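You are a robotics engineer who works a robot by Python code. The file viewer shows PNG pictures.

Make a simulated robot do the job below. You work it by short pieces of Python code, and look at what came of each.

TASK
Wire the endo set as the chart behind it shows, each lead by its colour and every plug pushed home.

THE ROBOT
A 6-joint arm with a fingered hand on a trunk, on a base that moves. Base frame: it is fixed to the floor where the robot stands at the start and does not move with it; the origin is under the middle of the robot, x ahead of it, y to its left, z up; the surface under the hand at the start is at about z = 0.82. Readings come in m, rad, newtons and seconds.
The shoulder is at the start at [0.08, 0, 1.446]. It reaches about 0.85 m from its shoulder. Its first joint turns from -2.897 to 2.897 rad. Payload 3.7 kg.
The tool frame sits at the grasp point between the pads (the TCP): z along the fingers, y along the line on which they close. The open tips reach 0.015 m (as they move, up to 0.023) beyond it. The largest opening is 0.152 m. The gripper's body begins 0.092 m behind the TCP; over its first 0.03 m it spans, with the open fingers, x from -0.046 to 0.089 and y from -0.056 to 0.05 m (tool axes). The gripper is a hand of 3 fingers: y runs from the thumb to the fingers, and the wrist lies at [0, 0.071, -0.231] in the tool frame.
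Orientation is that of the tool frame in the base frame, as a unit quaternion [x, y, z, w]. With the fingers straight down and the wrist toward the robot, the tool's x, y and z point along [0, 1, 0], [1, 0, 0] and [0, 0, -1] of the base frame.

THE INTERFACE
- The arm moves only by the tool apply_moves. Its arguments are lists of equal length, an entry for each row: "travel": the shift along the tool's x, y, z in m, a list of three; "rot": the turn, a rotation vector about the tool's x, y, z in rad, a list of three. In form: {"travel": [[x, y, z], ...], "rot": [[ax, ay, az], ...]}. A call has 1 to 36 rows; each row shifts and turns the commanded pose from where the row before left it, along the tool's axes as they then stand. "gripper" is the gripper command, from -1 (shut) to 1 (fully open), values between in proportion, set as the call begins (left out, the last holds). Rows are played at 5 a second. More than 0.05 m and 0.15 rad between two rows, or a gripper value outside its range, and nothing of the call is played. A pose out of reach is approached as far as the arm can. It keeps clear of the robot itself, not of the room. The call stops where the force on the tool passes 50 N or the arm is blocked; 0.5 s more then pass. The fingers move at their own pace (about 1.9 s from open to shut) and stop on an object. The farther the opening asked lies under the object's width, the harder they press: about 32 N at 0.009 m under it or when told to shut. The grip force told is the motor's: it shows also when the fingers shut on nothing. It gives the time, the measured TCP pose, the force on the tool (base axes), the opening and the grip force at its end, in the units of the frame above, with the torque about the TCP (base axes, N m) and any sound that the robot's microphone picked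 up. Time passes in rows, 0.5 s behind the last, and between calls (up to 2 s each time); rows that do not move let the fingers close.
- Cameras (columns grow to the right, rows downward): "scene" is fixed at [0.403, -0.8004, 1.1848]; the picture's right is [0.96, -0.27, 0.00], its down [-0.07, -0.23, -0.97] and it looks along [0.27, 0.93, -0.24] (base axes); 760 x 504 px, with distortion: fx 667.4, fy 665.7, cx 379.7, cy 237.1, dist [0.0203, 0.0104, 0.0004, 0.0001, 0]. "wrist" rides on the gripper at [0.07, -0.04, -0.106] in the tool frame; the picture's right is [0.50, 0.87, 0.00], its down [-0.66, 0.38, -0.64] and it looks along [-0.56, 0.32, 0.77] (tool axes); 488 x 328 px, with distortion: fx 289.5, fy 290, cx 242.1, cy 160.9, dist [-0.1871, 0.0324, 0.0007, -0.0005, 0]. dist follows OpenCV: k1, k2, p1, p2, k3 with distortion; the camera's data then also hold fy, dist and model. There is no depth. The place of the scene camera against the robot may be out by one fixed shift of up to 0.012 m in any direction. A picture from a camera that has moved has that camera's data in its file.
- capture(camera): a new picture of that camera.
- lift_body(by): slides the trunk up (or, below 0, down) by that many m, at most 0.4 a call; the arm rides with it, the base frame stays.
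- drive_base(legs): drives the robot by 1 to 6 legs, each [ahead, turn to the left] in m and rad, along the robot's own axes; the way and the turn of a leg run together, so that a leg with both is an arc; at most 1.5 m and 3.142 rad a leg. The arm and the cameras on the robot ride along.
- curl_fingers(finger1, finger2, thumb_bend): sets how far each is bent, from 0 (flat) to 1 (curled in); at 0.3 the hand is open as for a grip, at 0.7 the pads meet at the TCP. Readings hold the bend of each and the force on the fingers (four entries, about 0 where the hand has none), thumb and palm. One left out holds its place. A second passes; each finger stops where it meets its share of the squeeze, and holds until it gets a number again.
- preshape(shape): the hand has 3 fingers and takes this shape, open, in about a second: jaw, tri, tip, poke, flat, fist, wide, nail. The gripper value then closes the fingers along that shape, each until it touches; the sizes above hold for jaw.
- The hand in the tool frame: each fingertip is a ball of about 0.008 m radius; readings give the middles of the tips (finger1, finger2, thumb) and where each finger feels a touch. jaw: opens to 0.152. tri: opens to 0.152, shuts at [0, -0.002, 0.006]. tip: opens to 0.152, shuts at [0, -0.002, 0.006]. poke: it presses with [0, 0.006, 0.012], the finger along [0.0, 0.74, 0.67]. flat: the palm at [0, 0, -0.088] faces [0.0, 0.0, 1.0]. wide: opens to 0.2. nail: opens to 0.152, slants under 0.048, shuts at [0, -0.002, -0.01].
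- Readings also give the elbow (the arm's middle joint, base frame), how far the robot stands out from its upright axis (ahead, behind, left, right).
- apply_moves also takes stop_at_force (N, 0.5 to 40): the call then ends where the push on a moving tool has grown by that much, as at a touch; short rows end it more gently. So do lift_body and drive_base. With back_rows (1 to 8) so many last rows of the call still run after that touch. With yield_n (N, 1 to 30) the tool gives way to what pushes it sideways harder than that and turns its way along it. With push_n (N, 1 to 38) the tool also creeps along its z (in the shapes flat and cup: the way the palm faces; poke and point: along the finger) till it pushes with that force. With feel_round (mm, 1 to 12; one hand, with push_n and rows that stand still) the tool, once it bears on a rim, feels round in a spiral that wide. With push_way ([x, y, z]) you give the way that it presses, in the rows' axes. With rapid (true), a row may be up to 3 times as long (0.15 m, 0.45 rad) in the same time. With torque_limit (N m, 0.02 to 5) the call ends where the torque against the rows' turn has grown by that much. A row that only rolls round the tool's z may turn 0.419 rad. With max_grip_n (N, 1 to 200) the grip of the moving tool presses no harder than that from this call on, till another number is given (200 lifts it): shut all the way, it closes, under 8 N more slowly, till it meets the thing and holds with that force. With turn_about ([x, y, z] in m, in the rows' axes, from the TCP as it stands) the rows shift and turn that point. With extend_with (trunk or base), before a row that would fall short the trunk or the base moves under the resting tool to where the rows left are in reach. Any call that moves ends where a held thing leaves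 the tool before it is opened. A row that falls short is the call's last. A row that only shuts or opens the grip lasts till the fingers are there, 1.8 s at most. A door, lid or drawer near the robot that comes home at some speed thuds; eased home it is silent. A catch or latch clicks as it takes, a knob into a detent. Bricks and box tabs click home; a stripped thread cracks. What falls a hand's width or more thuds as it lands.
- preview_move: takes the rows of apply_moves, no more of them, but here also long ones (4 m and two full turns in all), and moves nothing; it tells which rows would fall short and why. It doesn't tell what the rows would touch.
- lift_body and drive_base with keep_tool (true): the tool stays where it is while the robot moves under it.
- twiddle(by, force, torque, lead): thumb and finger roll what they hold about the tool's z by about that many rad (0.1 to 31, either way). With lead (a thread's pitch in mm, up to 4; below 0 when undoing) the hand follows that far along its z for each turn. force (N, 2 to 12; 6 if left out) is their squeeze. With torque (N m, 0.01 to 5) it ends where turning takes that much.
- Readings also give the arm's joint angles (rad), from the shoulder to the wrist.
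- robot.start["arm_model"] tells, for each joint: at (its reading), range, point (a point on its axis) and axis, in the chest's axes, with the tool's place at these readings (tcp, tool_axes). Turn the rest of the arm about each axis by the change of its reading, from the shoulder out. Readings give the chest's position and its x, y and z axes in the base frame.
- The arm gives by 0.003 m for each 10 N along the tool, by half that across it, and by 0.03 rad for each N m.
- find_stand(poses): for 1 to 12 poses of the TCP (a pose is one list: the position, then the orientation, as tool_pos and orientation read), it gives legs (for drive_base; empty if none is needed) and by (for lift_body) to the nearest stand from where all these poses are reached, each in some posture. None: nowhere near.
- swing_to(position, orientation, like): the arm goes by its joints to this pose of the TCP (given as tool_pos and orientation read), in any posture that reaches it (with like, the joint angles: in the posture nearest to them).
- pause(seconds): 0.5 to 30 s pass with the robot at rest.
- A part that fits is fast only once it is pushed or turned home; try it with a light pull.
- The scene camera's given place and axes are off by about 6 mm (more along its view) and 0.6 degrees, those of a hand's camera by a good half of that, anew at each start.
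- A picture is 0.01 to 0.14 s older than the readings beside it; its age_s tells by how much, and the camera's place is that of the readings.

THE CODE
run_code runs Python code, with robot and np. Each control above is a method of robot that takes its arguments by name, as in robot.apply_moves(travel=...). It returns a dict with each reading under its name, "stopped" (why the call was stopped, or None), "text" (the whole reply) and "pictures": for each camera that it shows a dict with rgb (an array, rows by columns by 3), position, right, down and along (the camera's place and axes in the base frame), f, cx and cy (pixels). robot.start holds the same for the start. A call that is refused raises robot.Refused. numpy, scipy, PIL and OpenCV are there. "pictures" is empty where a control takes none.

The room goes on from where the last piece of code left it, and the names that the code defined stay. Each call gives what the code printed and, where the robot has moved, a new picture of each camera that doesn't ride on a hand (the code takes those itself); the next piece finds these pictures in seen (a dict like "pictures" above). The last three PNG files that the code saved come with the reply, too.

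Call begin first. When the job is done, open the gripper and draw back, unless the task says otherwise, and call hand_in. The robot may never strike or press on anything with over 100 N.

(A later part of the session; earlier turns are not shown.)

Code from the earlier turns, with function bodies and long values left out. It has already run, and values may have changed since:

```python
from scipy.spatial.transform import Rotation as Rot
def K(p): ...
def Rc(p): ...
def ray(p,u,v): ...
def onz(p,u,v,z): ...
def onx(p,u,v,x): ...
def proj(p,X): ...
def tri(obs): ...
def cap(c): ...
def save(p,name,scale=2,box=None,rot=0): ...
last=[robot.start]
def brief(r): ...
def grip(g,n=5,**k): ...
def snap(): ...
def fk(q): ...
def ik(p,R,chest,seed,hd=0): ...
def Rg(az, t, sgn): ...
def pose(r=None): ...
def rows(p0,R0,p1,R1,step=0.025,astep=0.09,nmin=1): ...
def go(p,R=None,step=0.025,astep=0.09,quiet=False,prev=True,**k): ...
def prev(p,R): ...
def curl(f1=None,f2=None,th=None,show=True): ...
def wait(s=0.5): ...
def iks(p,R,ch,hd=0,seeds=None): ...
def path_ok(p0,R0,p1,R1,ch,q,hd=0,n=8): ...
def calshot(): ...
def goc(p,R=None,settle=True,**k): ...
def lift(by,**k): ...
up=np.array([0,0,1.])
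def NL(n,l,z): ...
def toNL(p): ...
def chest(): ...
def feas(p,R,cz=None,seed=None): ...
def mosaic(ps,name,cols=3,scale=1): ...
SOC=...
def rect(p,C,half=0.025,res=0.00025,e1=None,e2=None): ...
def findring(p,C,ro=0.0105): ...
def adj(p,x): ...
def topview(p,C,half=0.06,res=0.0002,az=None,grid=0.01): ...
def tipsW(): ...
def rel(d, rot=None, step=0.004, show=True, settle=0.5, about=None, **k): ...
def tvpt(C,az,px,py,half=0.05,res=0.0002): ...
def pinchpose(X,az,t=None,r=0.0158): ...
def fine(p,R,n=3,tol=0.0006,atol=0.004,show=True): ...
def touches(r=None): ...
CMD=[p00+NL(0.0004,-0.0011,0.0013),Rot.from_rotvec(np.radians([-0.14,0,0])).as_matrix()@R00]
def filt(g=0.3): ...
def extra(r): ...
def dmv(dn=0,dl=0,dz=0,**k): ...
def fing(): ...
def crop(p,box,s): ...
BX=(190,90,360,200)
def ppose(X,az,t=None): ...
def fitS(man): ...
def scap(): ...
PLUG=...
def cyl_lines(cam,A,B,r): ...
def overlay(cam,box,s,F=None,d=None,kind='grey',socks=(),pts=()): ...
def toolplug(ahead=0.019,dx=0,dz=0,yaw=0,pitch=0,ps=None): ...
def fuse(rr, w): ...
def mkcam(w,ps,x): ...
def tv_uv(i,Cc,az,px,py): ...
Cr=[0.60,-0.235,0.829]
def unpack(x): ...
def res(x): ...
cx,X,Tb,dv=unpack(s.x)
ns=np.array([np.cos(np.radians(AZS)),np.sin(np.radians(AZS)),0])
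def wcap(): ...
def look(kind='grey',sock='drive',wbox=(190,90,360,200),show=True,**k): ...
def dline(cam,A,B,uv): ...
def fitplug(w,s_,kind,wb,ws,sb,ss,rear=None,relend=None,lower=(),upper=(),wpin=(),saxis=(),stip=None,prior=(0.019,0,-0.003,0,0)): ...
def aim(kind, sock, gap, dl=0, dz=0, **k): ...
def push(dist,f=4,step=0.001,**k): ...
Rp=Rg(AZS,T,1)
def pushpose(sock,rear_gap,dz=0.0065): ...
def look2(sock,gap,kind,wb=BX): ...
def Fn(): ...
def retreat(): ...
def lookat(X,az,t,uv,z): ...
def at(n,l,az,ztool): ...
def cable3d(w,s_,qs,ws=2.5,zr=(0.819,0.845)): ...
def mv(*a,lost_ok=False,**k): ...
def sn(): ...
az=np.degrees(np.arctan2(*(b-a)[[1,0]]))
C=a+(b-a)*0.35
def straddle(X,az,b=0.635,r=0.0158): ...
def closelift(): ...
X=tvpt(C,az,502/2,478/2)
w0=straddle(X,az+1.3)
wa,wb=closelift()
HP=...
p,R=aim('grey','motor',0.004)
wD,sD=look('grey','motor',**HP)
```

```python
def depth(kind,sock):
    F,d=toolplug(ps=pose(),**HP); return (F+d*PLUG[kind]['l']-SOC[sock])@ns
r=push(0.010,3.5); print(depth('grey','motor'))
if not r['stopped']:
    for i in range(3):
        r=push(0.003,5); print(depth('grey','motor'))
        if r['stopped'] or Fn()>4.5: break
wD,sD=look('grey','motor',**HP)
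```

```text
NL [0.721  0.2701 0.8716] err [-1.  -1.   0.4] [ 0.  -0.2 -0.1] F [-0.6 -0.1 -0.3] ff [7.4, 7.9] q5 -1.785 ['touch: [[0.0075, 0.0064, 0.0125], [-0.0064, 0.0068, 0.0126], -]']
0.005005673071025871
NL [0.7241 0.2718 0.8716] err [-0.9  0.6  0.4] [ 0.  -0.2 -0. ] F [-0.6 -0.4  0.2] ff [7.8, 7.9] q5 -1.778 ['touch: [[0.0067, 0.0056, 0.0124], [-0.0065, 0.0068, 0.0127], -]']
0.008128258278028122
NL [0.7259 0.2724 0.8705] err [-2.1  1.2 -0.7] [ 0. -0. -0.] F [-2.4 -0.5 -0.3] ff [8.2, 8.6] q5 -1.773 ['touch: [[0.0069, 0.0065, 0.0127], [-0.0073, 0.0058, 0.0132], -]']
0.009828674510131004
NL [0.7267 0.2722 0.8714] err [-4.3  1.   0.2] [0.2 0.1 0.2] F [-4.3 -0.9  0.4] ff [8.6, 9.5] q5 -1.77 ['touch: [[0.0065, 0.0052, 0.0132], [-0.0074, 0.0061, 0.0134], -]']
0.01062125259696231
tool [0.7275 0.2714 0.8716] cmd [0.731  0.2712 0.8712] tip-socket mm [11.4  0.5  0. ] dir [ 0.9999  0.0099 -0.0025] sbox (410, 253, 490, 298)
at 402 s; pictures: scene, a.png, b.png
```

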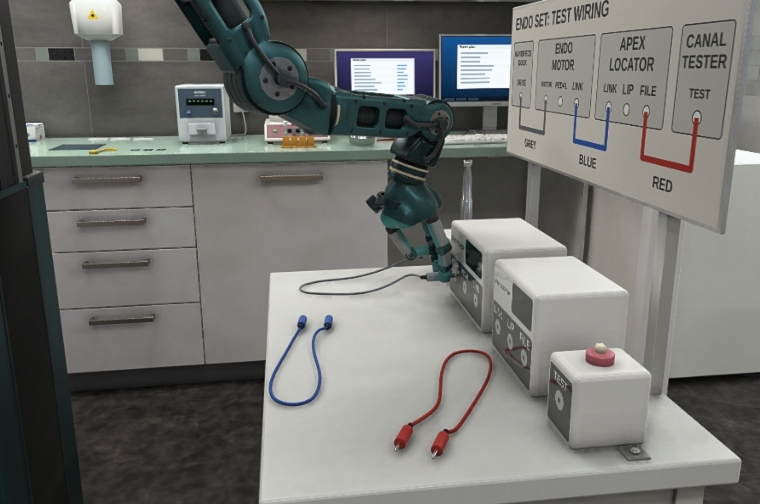

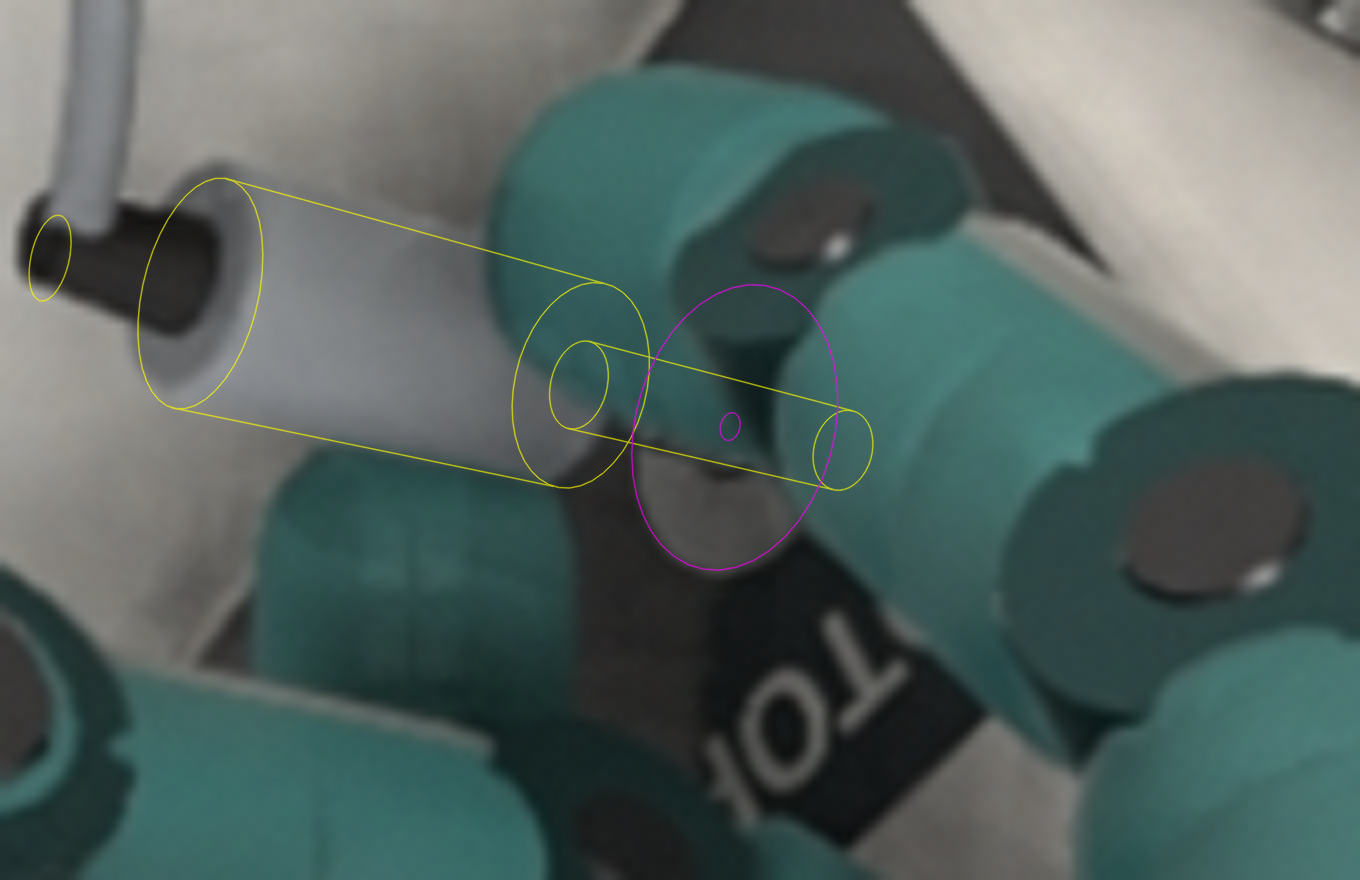

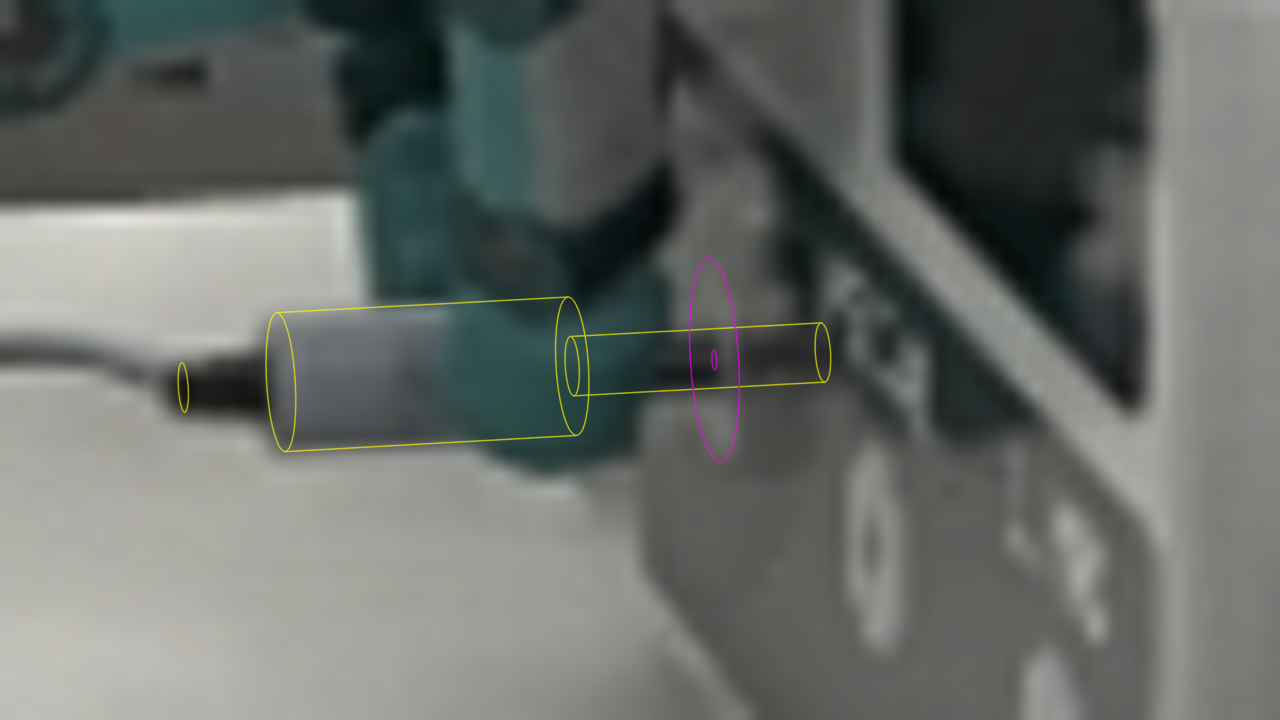

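```python
dmv(dl=-0.001,g=0)
r=push(0.002,4); print(depth('grey','motor'))
dp=depth('grey','motor')
dmv(dn=-0.003,g=0)
curl(0.635,0.635); wait(0.6)
dmv(dn=-0.004,dz=0.018,step=0.003)
gap=0.026-dp
mv(pushpose('motor',0.030+gap+0.003,0.026),Rp,step=0.004)
w=wcap(); save(w,'b',2.5)
mosaic([look2('motor',gap,'grey')],'a',cols=1)
```

```text
NL [0.7284 0.2712 0.872 ] err [-2.6  1.   0.8] [0.1 0.1 0.2] F [-2.9  0.  -0.3] ff [8.1, 7.9] q5 -1.772 ['touch: [[0.0066, 0.0055, 0.0128], [-0.007, 0.0061, 0.0125], -]']
NL [0.7315 0.2706 0.8714] err [-1.4  0.4  0.2] [0.1 0.1 0.2] F [-3.6  0.1  0.7] ff [8.3, 8.4] q5 -1.765 ['touch: [[0.0071, 0.0066, 0.0128], [-0.007, 0.0057, 0.0123], -]']
0.015478353993101624
NL [0.731  0.2707 0.8714] err [1.  0.4 0.2] [ 0.1 -0.1  0.1] F [ 0.5 -0.1  0.4] ff [7.3, 7.5] q5 -1.768 ['touch: [[0.0064, 0.0054, 0.0139], [-0.0074, 0.0058, 0.0128], -]']
curl [0.63, 0.63, 0.99] [[0.0181, 0.0114, 0.0063], [-0.0178, 0.0108, 0.0054], [0.0003, 0.0306, -0.0396]] [0.0, 0.0, 0.0, 0.0, 0.0, 0.1] F [0.5, 0.3, -0.1] None
NL [0.7262 0.27   0.8896] err [ 0.2 -0.2  0.4] [ 0.1 -0.1  0.1] F [-0.2  0.1  0.1] ff [0.0, 0.0] q5 -1.85 []
NL [0.7022 0.2714 0.8842] err [ 0.7  0.6 -0.2] [-0.   0.1 -0.3] F [-0.2 -0.5  0.3] ff [0.0, 0.0] q5 -1.862 []
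at 412 s; pictures: scene, b.png, a.png
```

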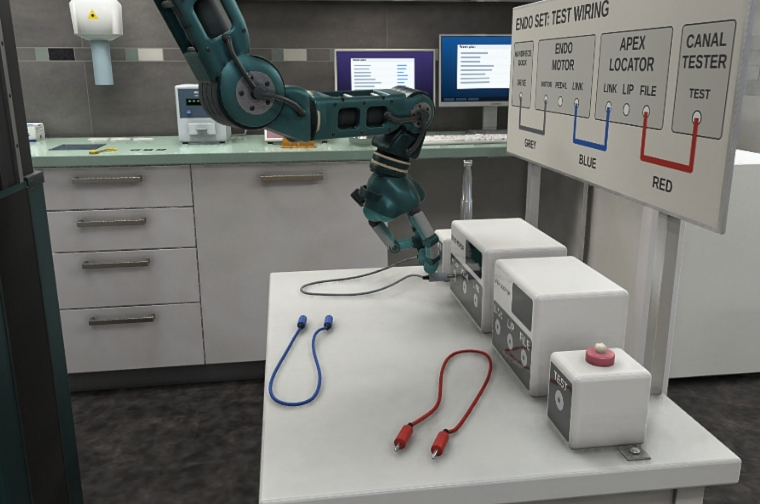

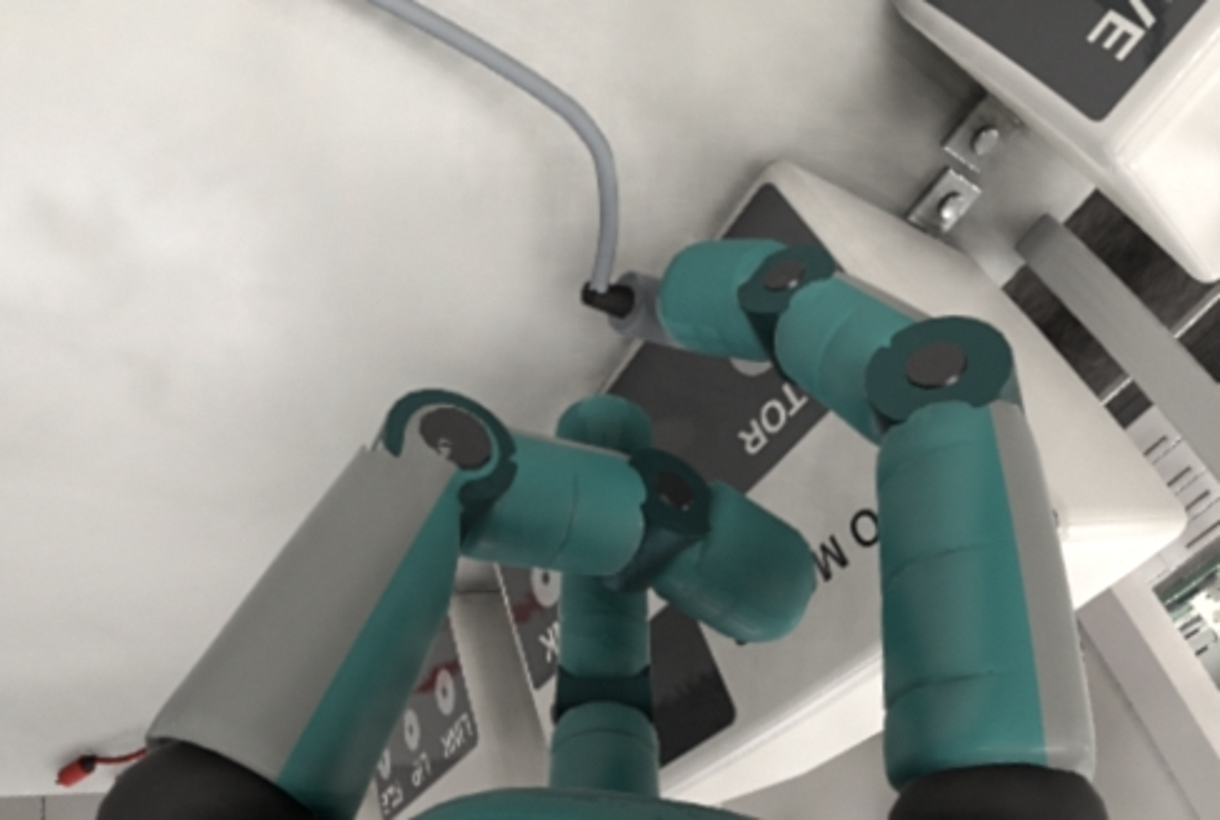

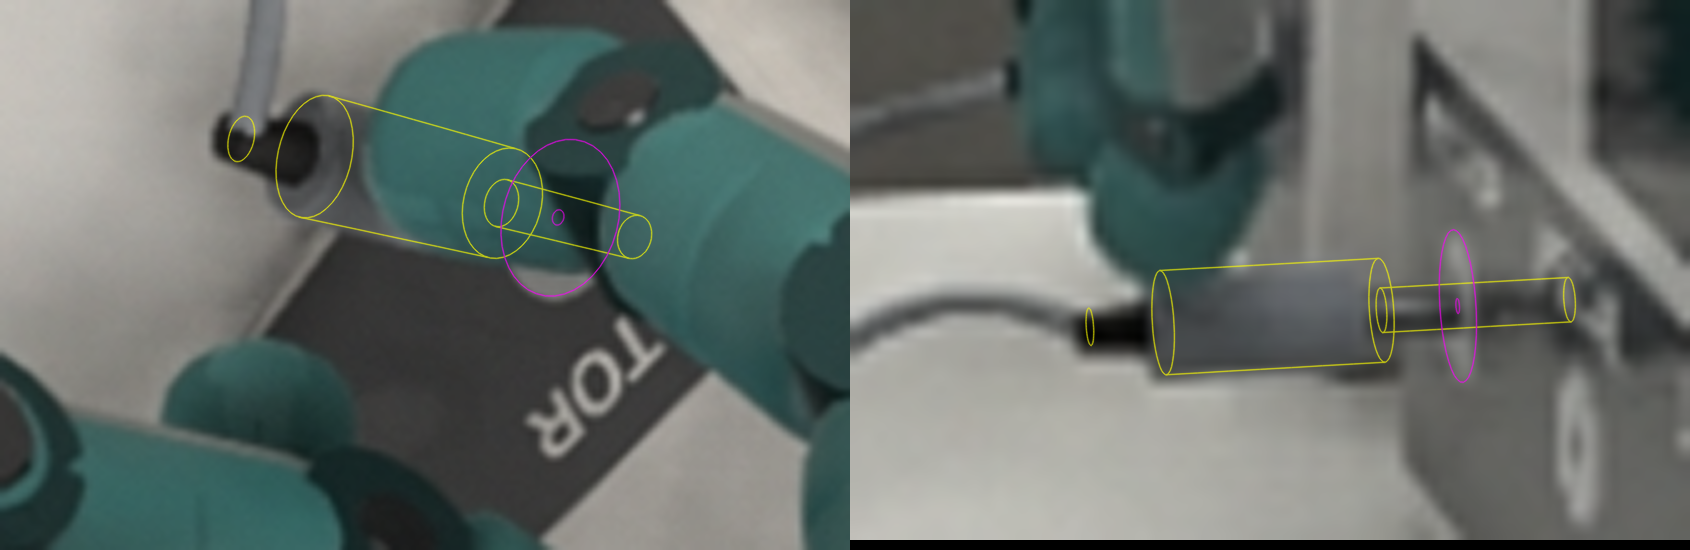

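```python
def pushhome(sock,kind,fmax=19,n=16):
    snap=False; lastn=[]
    for i in range(n):
        r=push(0.002,10)
        snap|=('snap' in r['text'] or 'snap' in last[0]['text'] or 'click' in r['text'])
        if r['stopped'] or Fn()>fmax or (snap and Fn()>15.5): break
    print('snap',snap)
mv(pushpose('motor',0.041-0.008,0.026),Rp,step=0.004)
mv(pushpose('motor',0.041-0.008),Rp,step=0.003,stop_at_force=3)
mv(pushpose('motor',0.041+0.001),Rp,step=0.002,stop_at_force=3)
curl(0.68,0.68); wait(0.5); fing()
ims=[look2('motor',0.011,'grey')]
pushhome('motor','grey')
ims.append(look2('motor',0.0,'grey')); mosaic(ims,'a',cols=1)
```

```text
NL [0.7109 0.2729 0.8859] err [-1.1  2.   1.5] [-0.   0.1 -0.3] F [-0.1 -0.3  0. ] ff [0.0, 0.0] q5 -1.85 []
NL [0.7117 0.2714 0.8646] err [-0.3  0.5 -0.3] [-0.   0.1 -0.3] F [-0.3  0.1 -0.2] ff [0.1, 0.1] q5 -1.765 []
NL [0.7033 0.2717 0.8643] err [ 0.3  0.9 -0.6] [0.1 0.  0.2] F [ 0.1  0.3 -0.1] ff [0.0, 0.1] q5 -1.782 []
curl [0.67, 0.69, 1.0] [[0.011, 0.0072, 0.0068], [-0.0103, 0.0064, 0.006], [-0.0002, 0.0281, -0.0412]] [0.2, 0.9, 0.0, 0.1, 0.1, 0.0] F [0.1, -0.1, -0.3] None
tips [[0.0098, 0.006, 0.0045], [-0.0103, 0.0064, 0.006]] ['touch: [[0.0029, 0.0055, 0.0085], [-0.0046, 0.0072, 0.0096], -]'] ff [0.3, 0.8, 0.1] bend [0.69, 0.68, 1.0]
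NL [0.7033 0.2718 0.8655] err [-1.8  0.8  0.8] [0.1 0.  0.2] F [0.1 0.  0.5] ff [0.1, 0.0] q5 -1.784 ['touch: [-, [-0.0045, 0.0084, 0.0085], -]', 'stopped in row 3: the held thing left the tool; the commanded pose is now the measured one']
Traceback (most recent call last):
  File "code62", line 14, in <module>
    pushhome('motor','grey')
    ~~~~~~~~^^^^^^^^^^^^^^^^
  File "code62", line 5, in pushhome
    r=push(0.002,10)
  File "code36", line 2, in push
    def push(dist,f=4,step=0.001,**k): return mv(CMD[0]+ns*dist,step=step,stop_at_force=f,g=0,check=False,**k)
                                              ~~^^^^^^^^^^^^^^^^^^^^^^^^^^^^^^^^^^^^^^^^^^^^^^^^^^^^^^^^^^^^^^
  File "code53", line 7, in mv
    if not lost_ok: raise RuntimeError('held thing left')
                    ^^^^^^^^^^^^^^^^^^^^^^^^^^^^^^^^^^^^^
RuntimeError: held thing left
at 421 s; pictures: scene
```

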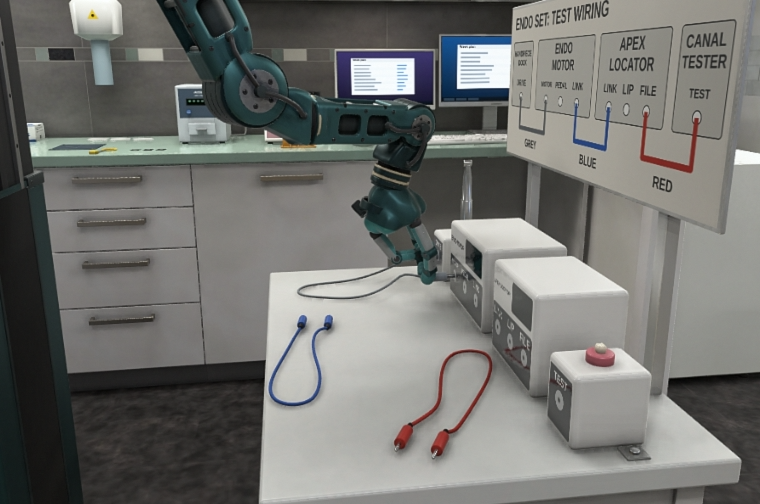

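```python
def pushhome(sock,kind,fmax=19,n=18):
    snap=False
    for i in range(n):
        r=push(0.002,10,lost_ok=True)
        snap|=('heard' in r['text'] or 'heard' in last[0]['text'])
        if (r['stopped'] and 'held' not in r['stopped']) or Fn()>fmax or (snap and Fn()>15.5): break
    print('snap',snap)
ims=[look2('motor',0.011,'grey')]
pushhome('motor','grey')
ims.append(look2('motor',0.0,'grey')); mosaic(ims,'a',cols=1)
```

```text
NL [0.7051 0.2704 0.8658] err [-0.2 -1.4  0.3] [ 0. -0. -0.] F [-1.5  0.2  0.2] ff [0.9, 1.1] q5 -1.785 ['touch: [[0.0067, 0.0105, 0.0113], [-0.0071, 0.0099, 0.0106], -]']
NL [0.7066 0.2709 0.8664] err [-0.8 -0.9  0.9] [ 0. -0. -0.] F [-3.1 -0.3  0.1] ff [1.3, 2.6] q5 -1.782 ['touch: [[0.0064, 0.0105, 0.0103], [-0.0072, 0.0086, 0.0134], -]']
NL [0.7069 0.271  0.8669] err [-2.5 -0.9  1.4] [-0.   0.2  0.2] F [-6.7 -0.7  2.7] ff [6.3, 4.7] q5 -1.785 ['touch: [[0.007, 0.0098, 0.0153], [-0.0027, 0.0061, 0.0086], -]']
NL [0.707  0.2709 0.8667] err [-4.3 -1.   1.2] [0.  0.3 0.3] F [-7.8 -0.1  4.5] ff [7.3, 4.8] q5 -1.784 ['touch: [[0.0067, 0.0096, 0.0157], [-0.0024, 0.0048, 0.0093], -]']
NL [0.7071 0.2709 0.8667] err [-6.2 -1.   1.2] [0.1 0.4 0.3] F [-10.3  -0.2   3.6] ff [9.2, 5.9] q5 -1.785 ['touch: [[0.007, 0.0098, 0.0153], [-0.0034, 0.0058, 0.0097], -]']
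NL [0.7073 0.2712 0.8666] err [-8.  -0.7  1.1] [-0.1  0.6  0.3] F [-11.8  -0.8   3.9] ff [9.3, 7.6] q5 -1.784 ['touch: [[0.0066, 0.0095, 0.0154], [-0.0028, 0.0067, 0.0097], -]']
NL [0.716  0.2719 0.867 ] err [-1.3 -0.   1.5] [-0.   0.   0.2] F [-6.4  0.9 -0.7] ff [1.9, 1.3] q5 -1.765 ['touch: [[0.0059, 0.0098, 0.0132], [-0.0048, 0.0099, 0.011], -]']
NL [0.7194 0.2698 0.8674] err [ 0.1 -2.1  1.9] [-0.2 -0.   0. ] F [ 0.9 -2.8  0.4] ff [5.5, 8.7] q5 -1.763 ['touch: [[0.0089, 0.0077, 0.0088], [-0.0058, 0.0062, 0.0079], -]']
NL [0.7192 0.2698 0.8663] err [-2.1 -2.2  0.8] [-0.1  0.2 -0. ] F [-1.1 -2.1  1.3] ff [6.9, 9.0] q5 -1.763 ['touch: [[0.0107, 0.0076, 0.0092], [-0.0039, 0.0048, 0.0067], -]']
NL [0.7193 0.2686 0.8672] err [-4.  -3.4  1.7] [-0.1  0.2  0.1] F [-3.6 -2.7  1.1] ff [7.6, 9.9] q5 -1.763 ['touch: [[0.0096, 0.0076, 0.009], [-0.003, 0.0048, 0.0073], -]']
NL [0.7194 0.2684 0.8671] err [-5.9 -3.6  1.6] [-0.1  0.2  0.1] F [-4.3 -2.4  1.7] ff [8.0, 10.0] q5 -1.761 ['touch: [[0.0104, 0.0078, 0.0091], [-0.0039, 0.0052, 0.0074], -]']
NL [0.7208 0.2692 0.8683] err [-6.5 -2.8  2.8] [-0.1  0.4  0.1] F [-7.1 -3.9  2.2] ff [8.8, 11.8] q5 -1.758 ['touch: [[0.0104, 0.0082, 0.0091], [-0.0024, 0.005, 0.0073], -]']
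NL [0.7213 0.269  0.8687] err [-8.1 -3.1  3.2] [-0.2  0.6  0. ] F [-7.4 -3.1  1.2] ff [8.5, 11.5] q5 -1.761 ['touch: [[0.0103, 0.0076, 0.0096], [-0.0025, 0.0035, 0.0074], -]']
NL [0.7273 0.2739 0.8681] err [-4.1  1.9  2.6] [0.1 0.1 0.2] F [-7.  -0.6  3. ] ff [6.8, 2.0] q5 -1.747 ['touch: [[0.011, 0.008, 0.0092], [-0.0026, 0.0039, 0.0058], -]']
NL [0.7325 0.2735 0.8692] err [-0.9  1.4  3.7] [ 0.  -0.2 -0.1] F [-0.4  0.3  4.1] ff [5.3, 6.2] q5 -1.742 ['touch: [[0.0073, 0.0065, 0.0099], [-0.0074, 0.007, 0.0099], -]']
NL [0.7327 0.273  0.8688] err [-2.6  0.9  3.3] [-0.  -0.   0.1] F [-1.9  0.6  4.4] ff [6.4, 6.5] q5 -1.738 ['touch: [[0.0055, 0.0065, 0.0089], [-0.0084, 0.0067, 0.0106], -]']
NL [0.7329 0.2725 0.8693] err [-4.4  0.4  3.8] [-0.1  0.2  0.1] F [-4.6  0.1  3.8] ff [6.5, 7.3] q5 -1.738 ['touch: [[0.0053, 0.0054, 0.009], [-0.0074, 0.0064, 0.0101], -]']
NL [0.7344 0.2706 0.8688] err [-5.  -1.5  3.3] [ 0.   0.2 -0. ] F [-5.8 -0.8  4. ] ff [3.2, 6.3] q5 -1.733 ['touch: [[0.0043, 0.0056, 0.0088], [-0.0075, 0.0072, 0.0097], -]']
snap False
at 447 s; pictures: scene, a.png
```

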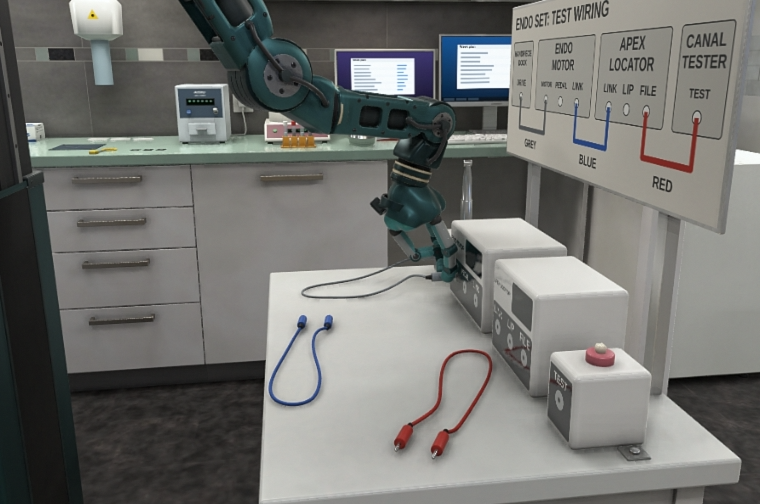

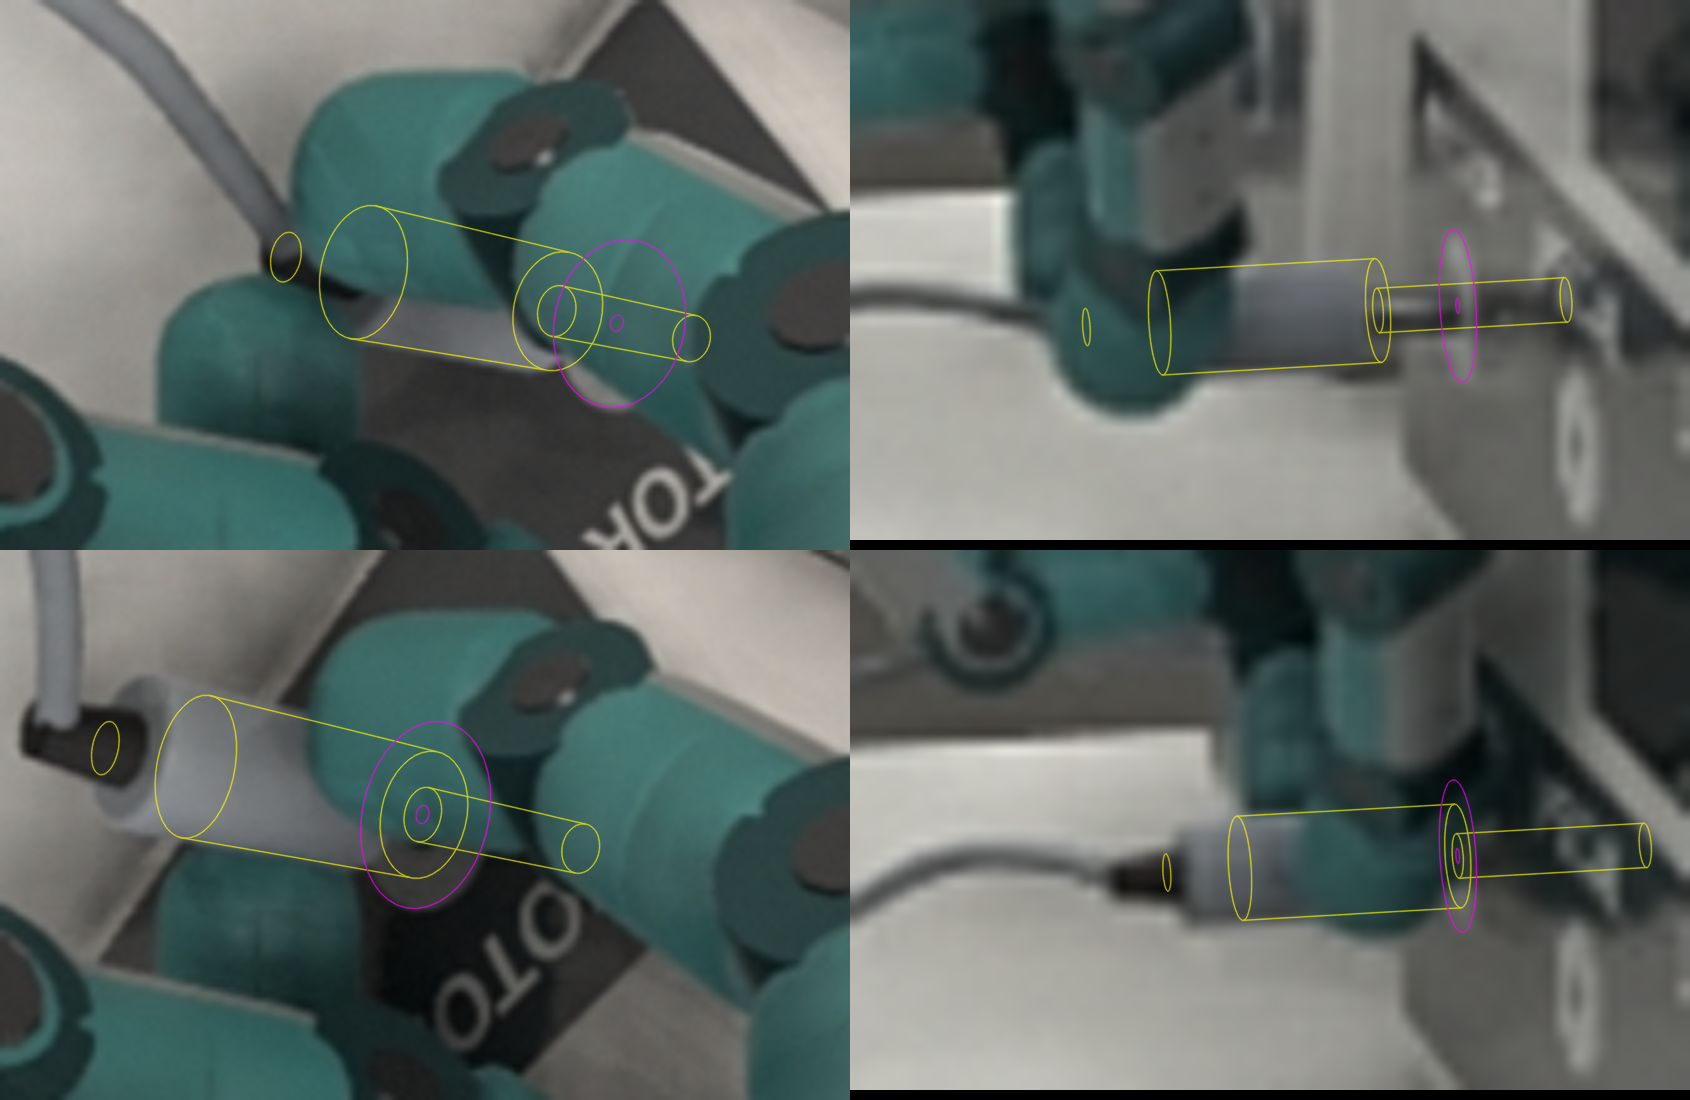

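```python
dmv(dn=-0.006,dz=0.002,g=0,lost_ok=True,step=0.002)
curl(0.635,0.635); wait(0.6); filt(0.5)
mv(pushpose('motor',0.037-0.012,0.0045),Rp,step=0.002,stop_at_force=4)
mv(pushpose('motor',0.037+0.001,0.0045),Rp,step=0.002,stop_at_force=4)
mv(pushpose('motor',0.037+0.001,0.0045),Rp)
curl(0.69,0.69); wait(0.5); fing()
def pushhome(sock,kind,fmax=19,n=16):
    snap=False; lim=SOC[sock]@ns-PLUG[kind]['L']-0.0115+0.004
    for i in range(n):
        r=push(0.002,10,lost_ok=True)
        snap|=('heard' in r['text'] or 'heard' in last[0]['text'])
        if pose()[0]@ns>lim: print('travel limit'); break
        if (r['stopped'] and 'held' not in r['stopped']) or Fn()>fmax or (snap and Fn()>15.5): break
    print('snap',snap,'n past lim',pose()[0]@ns-lim)
ims=[look2('motor',0.007,'grey')]
mosaic(ims,'a',cols=1)
```

```text
NL [0.732  0.2718 0.8711] err [-1.3 -0.3  3.6] [-0.1 -0.1  0.1] F [ 1.9 -0.1  3. ] ff [4.0, 3.7] q5 -1.747 ['touch: [[0.0067, 0.0061, 0.0103], [-0.0066, 0.0058, 0.0115], -]']
curl [0.63, 0.62, 1.0] [[0.019, 0.0112, 0.0065], [-0.0201, 0.0109, 0.0057], [0.0002, 0.0303, -0.0399]] [0.0, 0.1, 0.0, 0.0, 0.0, 0.0] F [-0.5, 0.9, 0.0] None
NL [0.7182 0.2714 0.8642] err [-1.8  0.4  1.3] [0.  0.1 0.2] F [0.1 0.1 0.4] ff [0.0, 0.1] q5 -1.752 []
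NL [0.7053 0.2686 0.8623] err [-1.7 -2.2 -0.6] [0.  0.1 0.2] F [-0.6 -0.3  0.1] ff [0.1, 0.0] q5 -1.772 []
NL [0.7073 0.271  0.8648] err [0.3 0.2 1.9] [0.  0.1 0.2] F [ 0.  -0.3 -0.2] ff [0.0, 0.1] q5 -1.772 []
curl [0.68, 0.68, 1.0] [[0.01, 0.0058, 0.0058], [-0.0082, 0.0056, 0.0076], [0.0003, 0.0289, -0.0421]] [3.5, 3.6, 0.0, 0.0, 0.0, 0.0] F [0.6, 0.0, 1.0] None
tips [[0.0089, 0.0051, 0.0071], [-0.0082, 0.0056, 0.0076]] ['touch: [[0.0033, 0.006, 0.0078], [-0.0038, 0.0065, 0.0075], -]'] ff [4.3, 4.0, 0.0] bend [0.69, 0.69, 1.0]
at 459 s; pictures: scene, a.png
```

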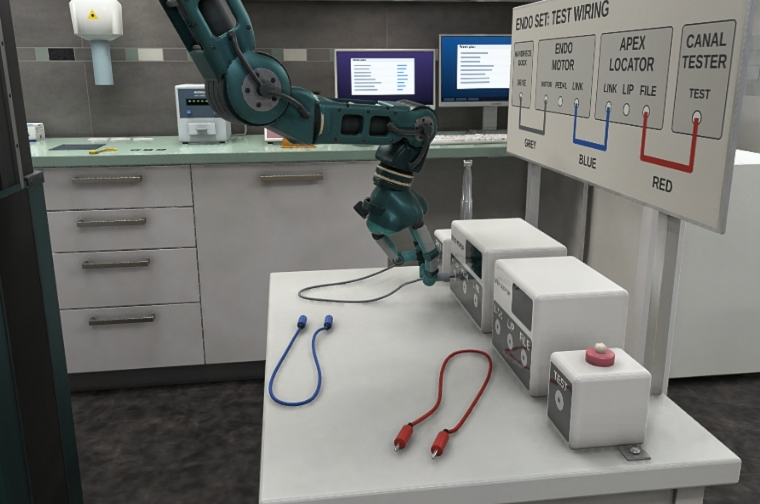

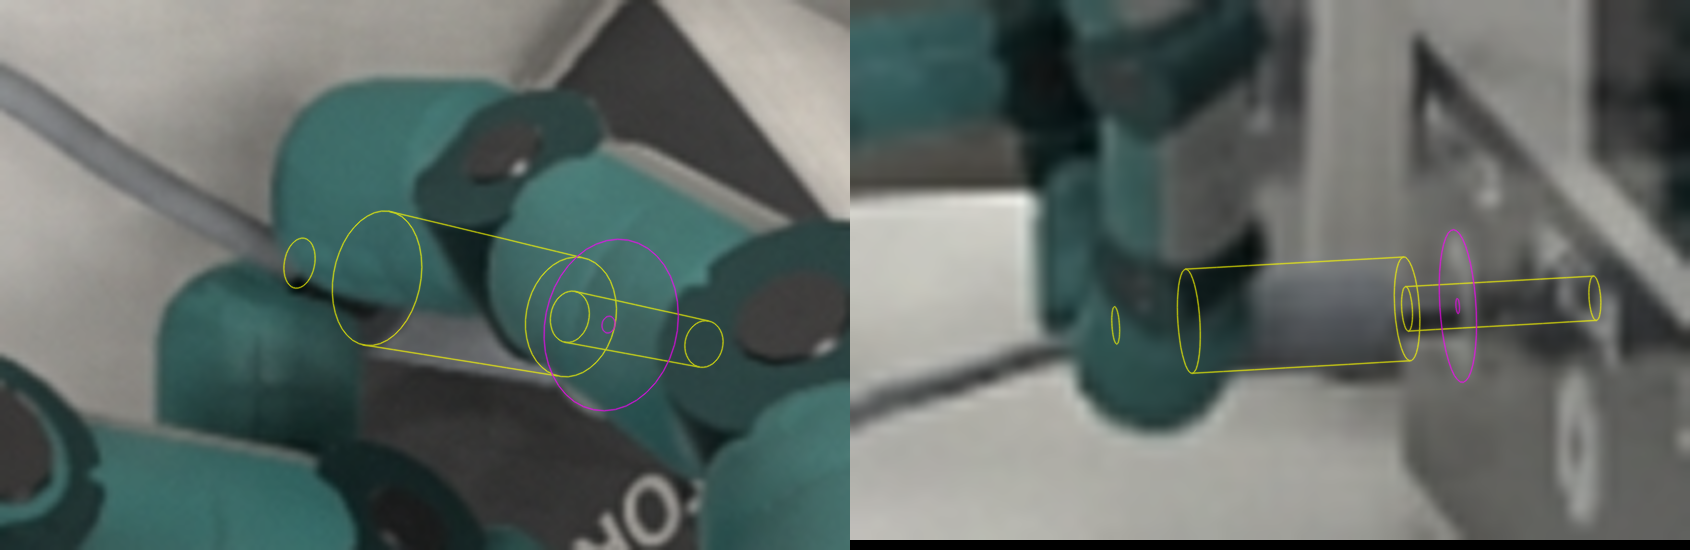

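```python
pushhome('motor','grey')
mosaic([look2('motor',0.0,'grey')],'a',cols=1)
```

```text
NL [0.7077 0.2705 0.863 ] err [-1.3 -0.4 -0.4] [ 0.   0.  -0.2] F [-1.3  0.3  0.1] ff [2.7, 2.7] q5 -1.765 ['touch: [[0.0036, 0.0055, 0.0077], [-0.0033, 0.006, 0.0074], -]']
NL [0.7082 0.271  0.8642] err [-2.9  0.1  0.8] [ 0.   0.2 -0.2] F [-3.7  0.  -0.2] ff [3.4, 3.4] q5 -1.768 ['touch: [[0.0027, 0.0061, 0.0064], [-0.0032, 0.0058, 0.0055], -]']
NL [0.7088 0.2716 0.8648] err [-4.3  0.7  1.4] [ 0.1  0.2 -0. ] F [-6.4  1.3  1.8] ff [6.2, 4.9] q5 -1.765 ['touch: [[0.0042, 0.0083, 0.0087], [-0.0047, 0.0069, 0.0076], -]']
NL [0.7091 0.2716 0.8645] err [-6.   0.6  1.1] [ 0.1  0.4 -0.1] F [-8.3  1.1  1.2] ff [8.1, 5.7] q5 -1.765 ['touch: [[0.0053, 0.0075, 0.0085], [-0.0033, 0.0069, 0.0074], -]']
NL [0.71  0.27  0.864] err [-7.  -1.   0.6] [ 0.   0.5 -0.1] F [-9.3  0.5 -0.4] ff [8.3, 5.9] q5 -1.763 ['touch: [[0.0051, 0.0088, 0.0067], [-0.0037, 0.0076, 0.006], -]']
NL [0.7132 0.2708 0.863 ] err [-5.8 -0.2 -0.4] [ 0.1  0.4 -0.1] F [-8.8  0.8 -0.2] ff [7.6, 5.8] q5 -1.756 ['touch: [[0.0062, 0.0089, 0.0071], [-0.0046, 0.0074, 0.0057], -]']
NL [0.7148 0.2705 0.8645] err [-6.3 -0.5  1.1] [ 0.1  0.4 -0.1] F [-9.2  0.2 -0.2] ff [7.5, 6.0] q5 -1.754 ['touch: [[0.0063, 0.0084, 0.0075], [-0.0046, 0.0078, 0.0058], -]']
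NL [0.7164 0.2706 0.8632] err [-6.7 -0.4 -0.2] [ 0.1  0.4 -0.1] F [-9.   0.7 -0.1] ff [7.6, 6.0] q5 -1.749 ['touch: [[0.0062, 0.0082, 0.0064], [-0.0037, 0.008, 0.0055], -]']
NL [0.7187 0.272  0.8633] err [-6.3  1.  -0.1] [ 0.1  0.4 -0.1] F [-8.9  0.7 -0.3] ff [7.8, 5.8] q5 -1.747 ['touch: [[0.0065, 0.0086, 0.0067], [-0.0036, 0.0076, 0.0068], -]']
NL [0.7189 0.2709 0.8645] err [-8.2 -0.2  1.1] [ 0.1  0.4 -0.1] F [-9.5  0.6 -0.1] ff [8.2, 5.9] q5 -1.745 ['touch: [[0.0066, 0.0093, 0.0067], [-0.0041, 0.0078, 0.0063], -]', 'heard: snap']
NL [0.7203 0.2711 0.8633] err [-8.8  0.1 -0.1] [-0.1  0.6 -0.1] F [-9.6  0.9  0.2] ff [8.5, 6.1] q5 -1.742 ['touch: [[0.0064, 0.0091, 0.0076], [-0.0044, 0.0081, 0.0055], -]']
NL [0.7203 0.2715 0.8627] err [-10.7   0.4  -0.7] [ 0.1  0.7 -0.1] F [-14.6   1.7   2.9] ff [12.8, 8.8] q5 -1.744 ['touch: [[0.0047, 0.0092, 0.0087], [-0.0048, 0.0087, 0.0062], -]']
NL [0.7205 0.2715 0.8629] err [-12.5   0.4  -0.5] [-0.1  1.  -0.1] F [-17.8   1.1   0.8] ff [14.7, 10.5] q5 -1.744 ['touch: [[0.0059, 0.0088, 0.0082], [-0.0052, 0.0076, 0.0081], -]']
snap True n past lim -0.0025764208290607327
at 479 s; pictures: scene, a.png
```

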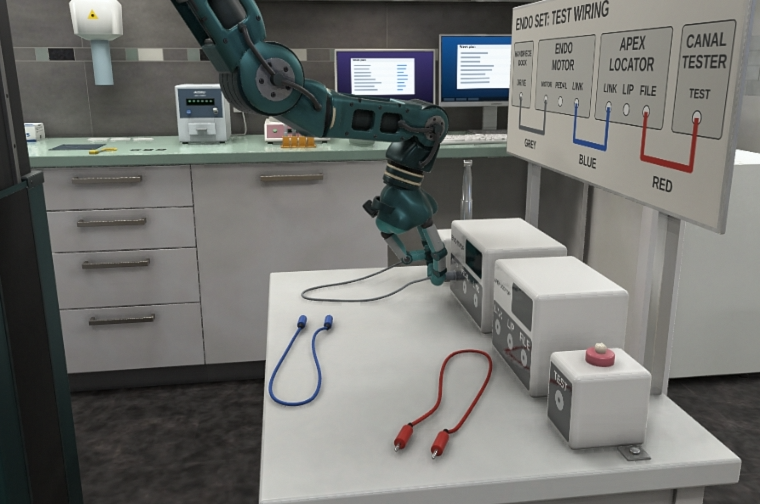

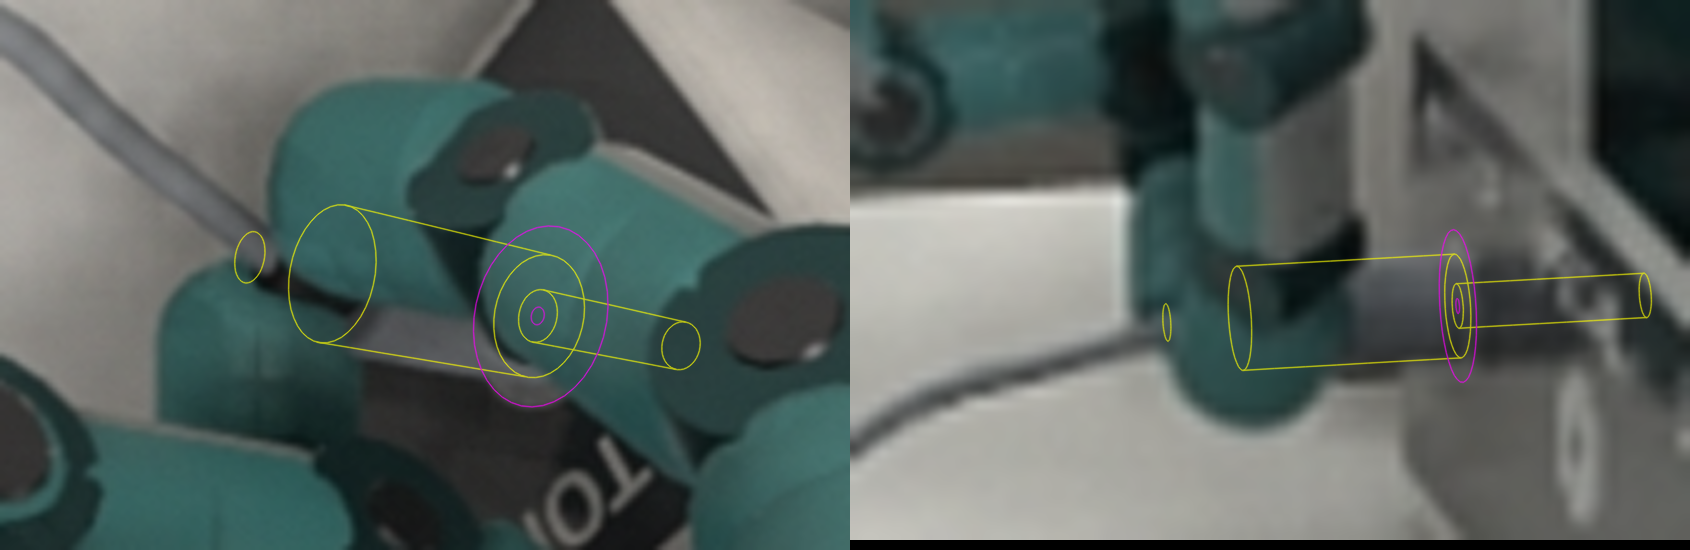

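```python
def retreat():
    back=(CMD[0]-pose()[0])@ns-0.002
    mv(CMD[0]-ns*back,step=0.003,g=0,check=False,lost_ok=True)
    curl(0.63,0.63,show=False); wait(0.5)
    mv(CMD[0]-ns*0.002+up*0.024,step=0.004,lost_ok=True)
retreat()
mosaic([look2('motor',0.0,'grey')],'a',cols=1)
for a in [(0.68,0.1,0.88,-20),(0.66,-0.03,0.88,-60),(0.62,-0.14,0.875,-100),(0.61,-0.15,0.865,-123),(0.61,-0.15,0.82,-123),(0.72,-0.15,0.858,-7),(0.72,-0.05,0.858,-7)]:
    print(a,feas(*ppose(NL(*a[:3]),a[3])))
print(toNL(np.r_[Tb[2],0]),toNL(tvpt(Cr,-120,232,370)))
```

```text
NL [0.7199 0.2715 0.8652] err [-2.6  0.5  1.8] [ 0.1  0.1 -0.3] F [-2.4  0.7 -0.9] ff [5.1, 3.5] q5 -1.749 ['touch: [[0.0065, 0.0096, 0.008], [-0.004, 0.0082, 0.0073], -]']
NL [0.7177 0.27   0.888 ] err [-2.8 -1.   0.6] [ 0.   0.1 -0.3] F [0.3 0.1 0. ] ff [0.0, 0.0] q5 -1.857 []
(0.68, 0.1, 0.88, -20) [-0.05  0.09  1.6   0.08 -1.99  0.28]
(0.66, -0.03, 0.88, -60) [ 0.29  0.11  1.57  0.19 -1.93  0.66]
(0.62, -0.14, 0.875, -100) [ 0.58  0.19  1.44  0.27 -1.79  1.06]
(0.61, -0.15, 0.865, -123) [ 0.61  0.22  1.36  0.31 -1.63  1.41]
(0.61, -0.15, 0.82, -123) [ 0.61  0.26  1.13  0.31 -1.45  1.35]
(0.72, -0.15, 0.858, -7) [ 0.58  0.48  0.92 -0.18 -1.66 -0.59]
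(0.72, -0.05, 0.858, -7) [ 0.37  0.3   1.21 -0.12 -1.81 -0.4 ]
[ 0.6394 -0.1559  0.    ] [ 0.605  -0.1411  0.829 ]
at 484 s; pictures: scene, a.png
```

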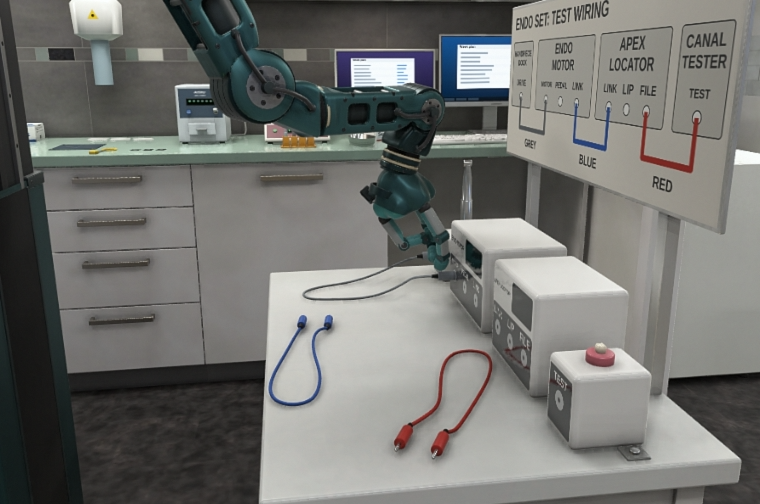

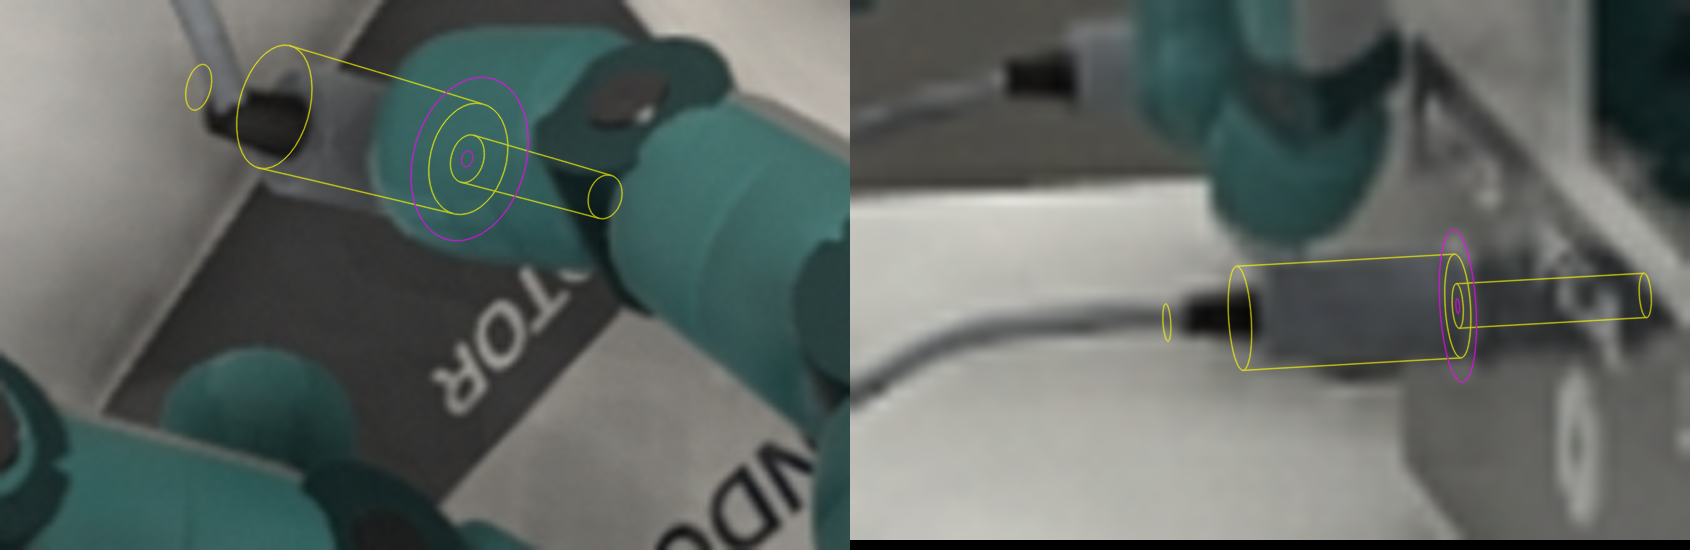

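```python
def handpts():
    P=[(np.array([0.073,-0.0424,-0.107]),0.026)]
    for x in(-0.046,0.046):
        for y in(-0.045,0.04): P.append((np.array([x*0.75,y,-0.105]),0.018))
    for tip in last[0]['fingertips'][:2]:
        t=np.array(tip); r=np.hypot(*t[:2]); u=np.r_[t[:2]/r,0]
        P+=[(t,0.009),(u*(r+0.034)+[0,0,-0.035],0.0125)]
    return P
def clear(p,R):
    m=1
    for c,r in handpts():
        X=toNL(p+R@c)
        for (n0,l0,l1,top) in[(0.760,0.355,0.43,0.9),(0.761,0.11,0.31,0.935),(0.763,-0.078,0.082,0.935),(0.764,-0.186,-0.112,0.895)]:
            m=min(m,np.linalg.norm([max(n0-X[0],0),max(l0-X[1],X[1]-l1,0),max(X[2]-top,0)])-r)
    return m
def pathclear(p,R):
    p0,R0=CMD; dv=Rot.from_matrix(R0.T@R).as_rotvec()
    return min(clear(p0+(p-p0)*s,R0@Rot.from_rotvec(dv*s).as_matrix()) for s in np.linspace(0,1,12))
def smv(p,R,**k):
    c=pathclear(p,R); print('clear %.3f'%c,end=' ')
    if c<0.004: raise RuntimeError('too close')
    return mv(p,R,**k)
smv(*ppose(NL(0.695,0.20,0.875),-7)); smv(*ppose(NL(0.69,-0.05,0.875),-15))
smv(*ppose(NL(0.63,-0.13,0.872),-50)); w1=wcap()
smv(*ppose(NL(0.625,-0.155,0.862),-123)); w2=wcap(); save(w2,'a',2.5)
C=np.r_[Tb[2],0.826]
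mosaic([topview(x,C,0.05,az=-123) for x in(w1,w2)],'b',cols=2,scale=1.5)
print(clear(*pinchpose([C[0],C[1],0.83],-124)))
```

```text
clear 0.015 NL [0.6805 0.1984 0.8863] err [-3.1 -1.4  1.9] [ 0.   0.2 -0.4] F [-0.1 -0.1  0.1] ff [0.1, 0.0] q5 -1.95 []
clear 0.052 NL [ 0.6778 -0.0469  0.8865] err [-1.   1.7  2.1] [-0.1 -0.2 -0.1] F [ 0.2 -0.  -0.4] ff [0.0, 0.0] q5 -1.936 []
clear 0.053 NL [ 0.6212 -0.1221  0.8825] err [-0.4  0.2  1.1] [0.2 0.1 0.4] F [-0.1 -0.2 -0.2] ff [0.0, 0.0] q5 -1.955 []
clear 0.020 NL [ 0.6287 -0.1445  0.8717] err [-1.1  0.2  0.3] [-0.  -0.   0.1] F [0.2 0.1 0.3] ff [0.0, 0.0] q5 -1.6 []
0.00292299101676239
at 496 s; pictures: scene, a.png, b.png
```

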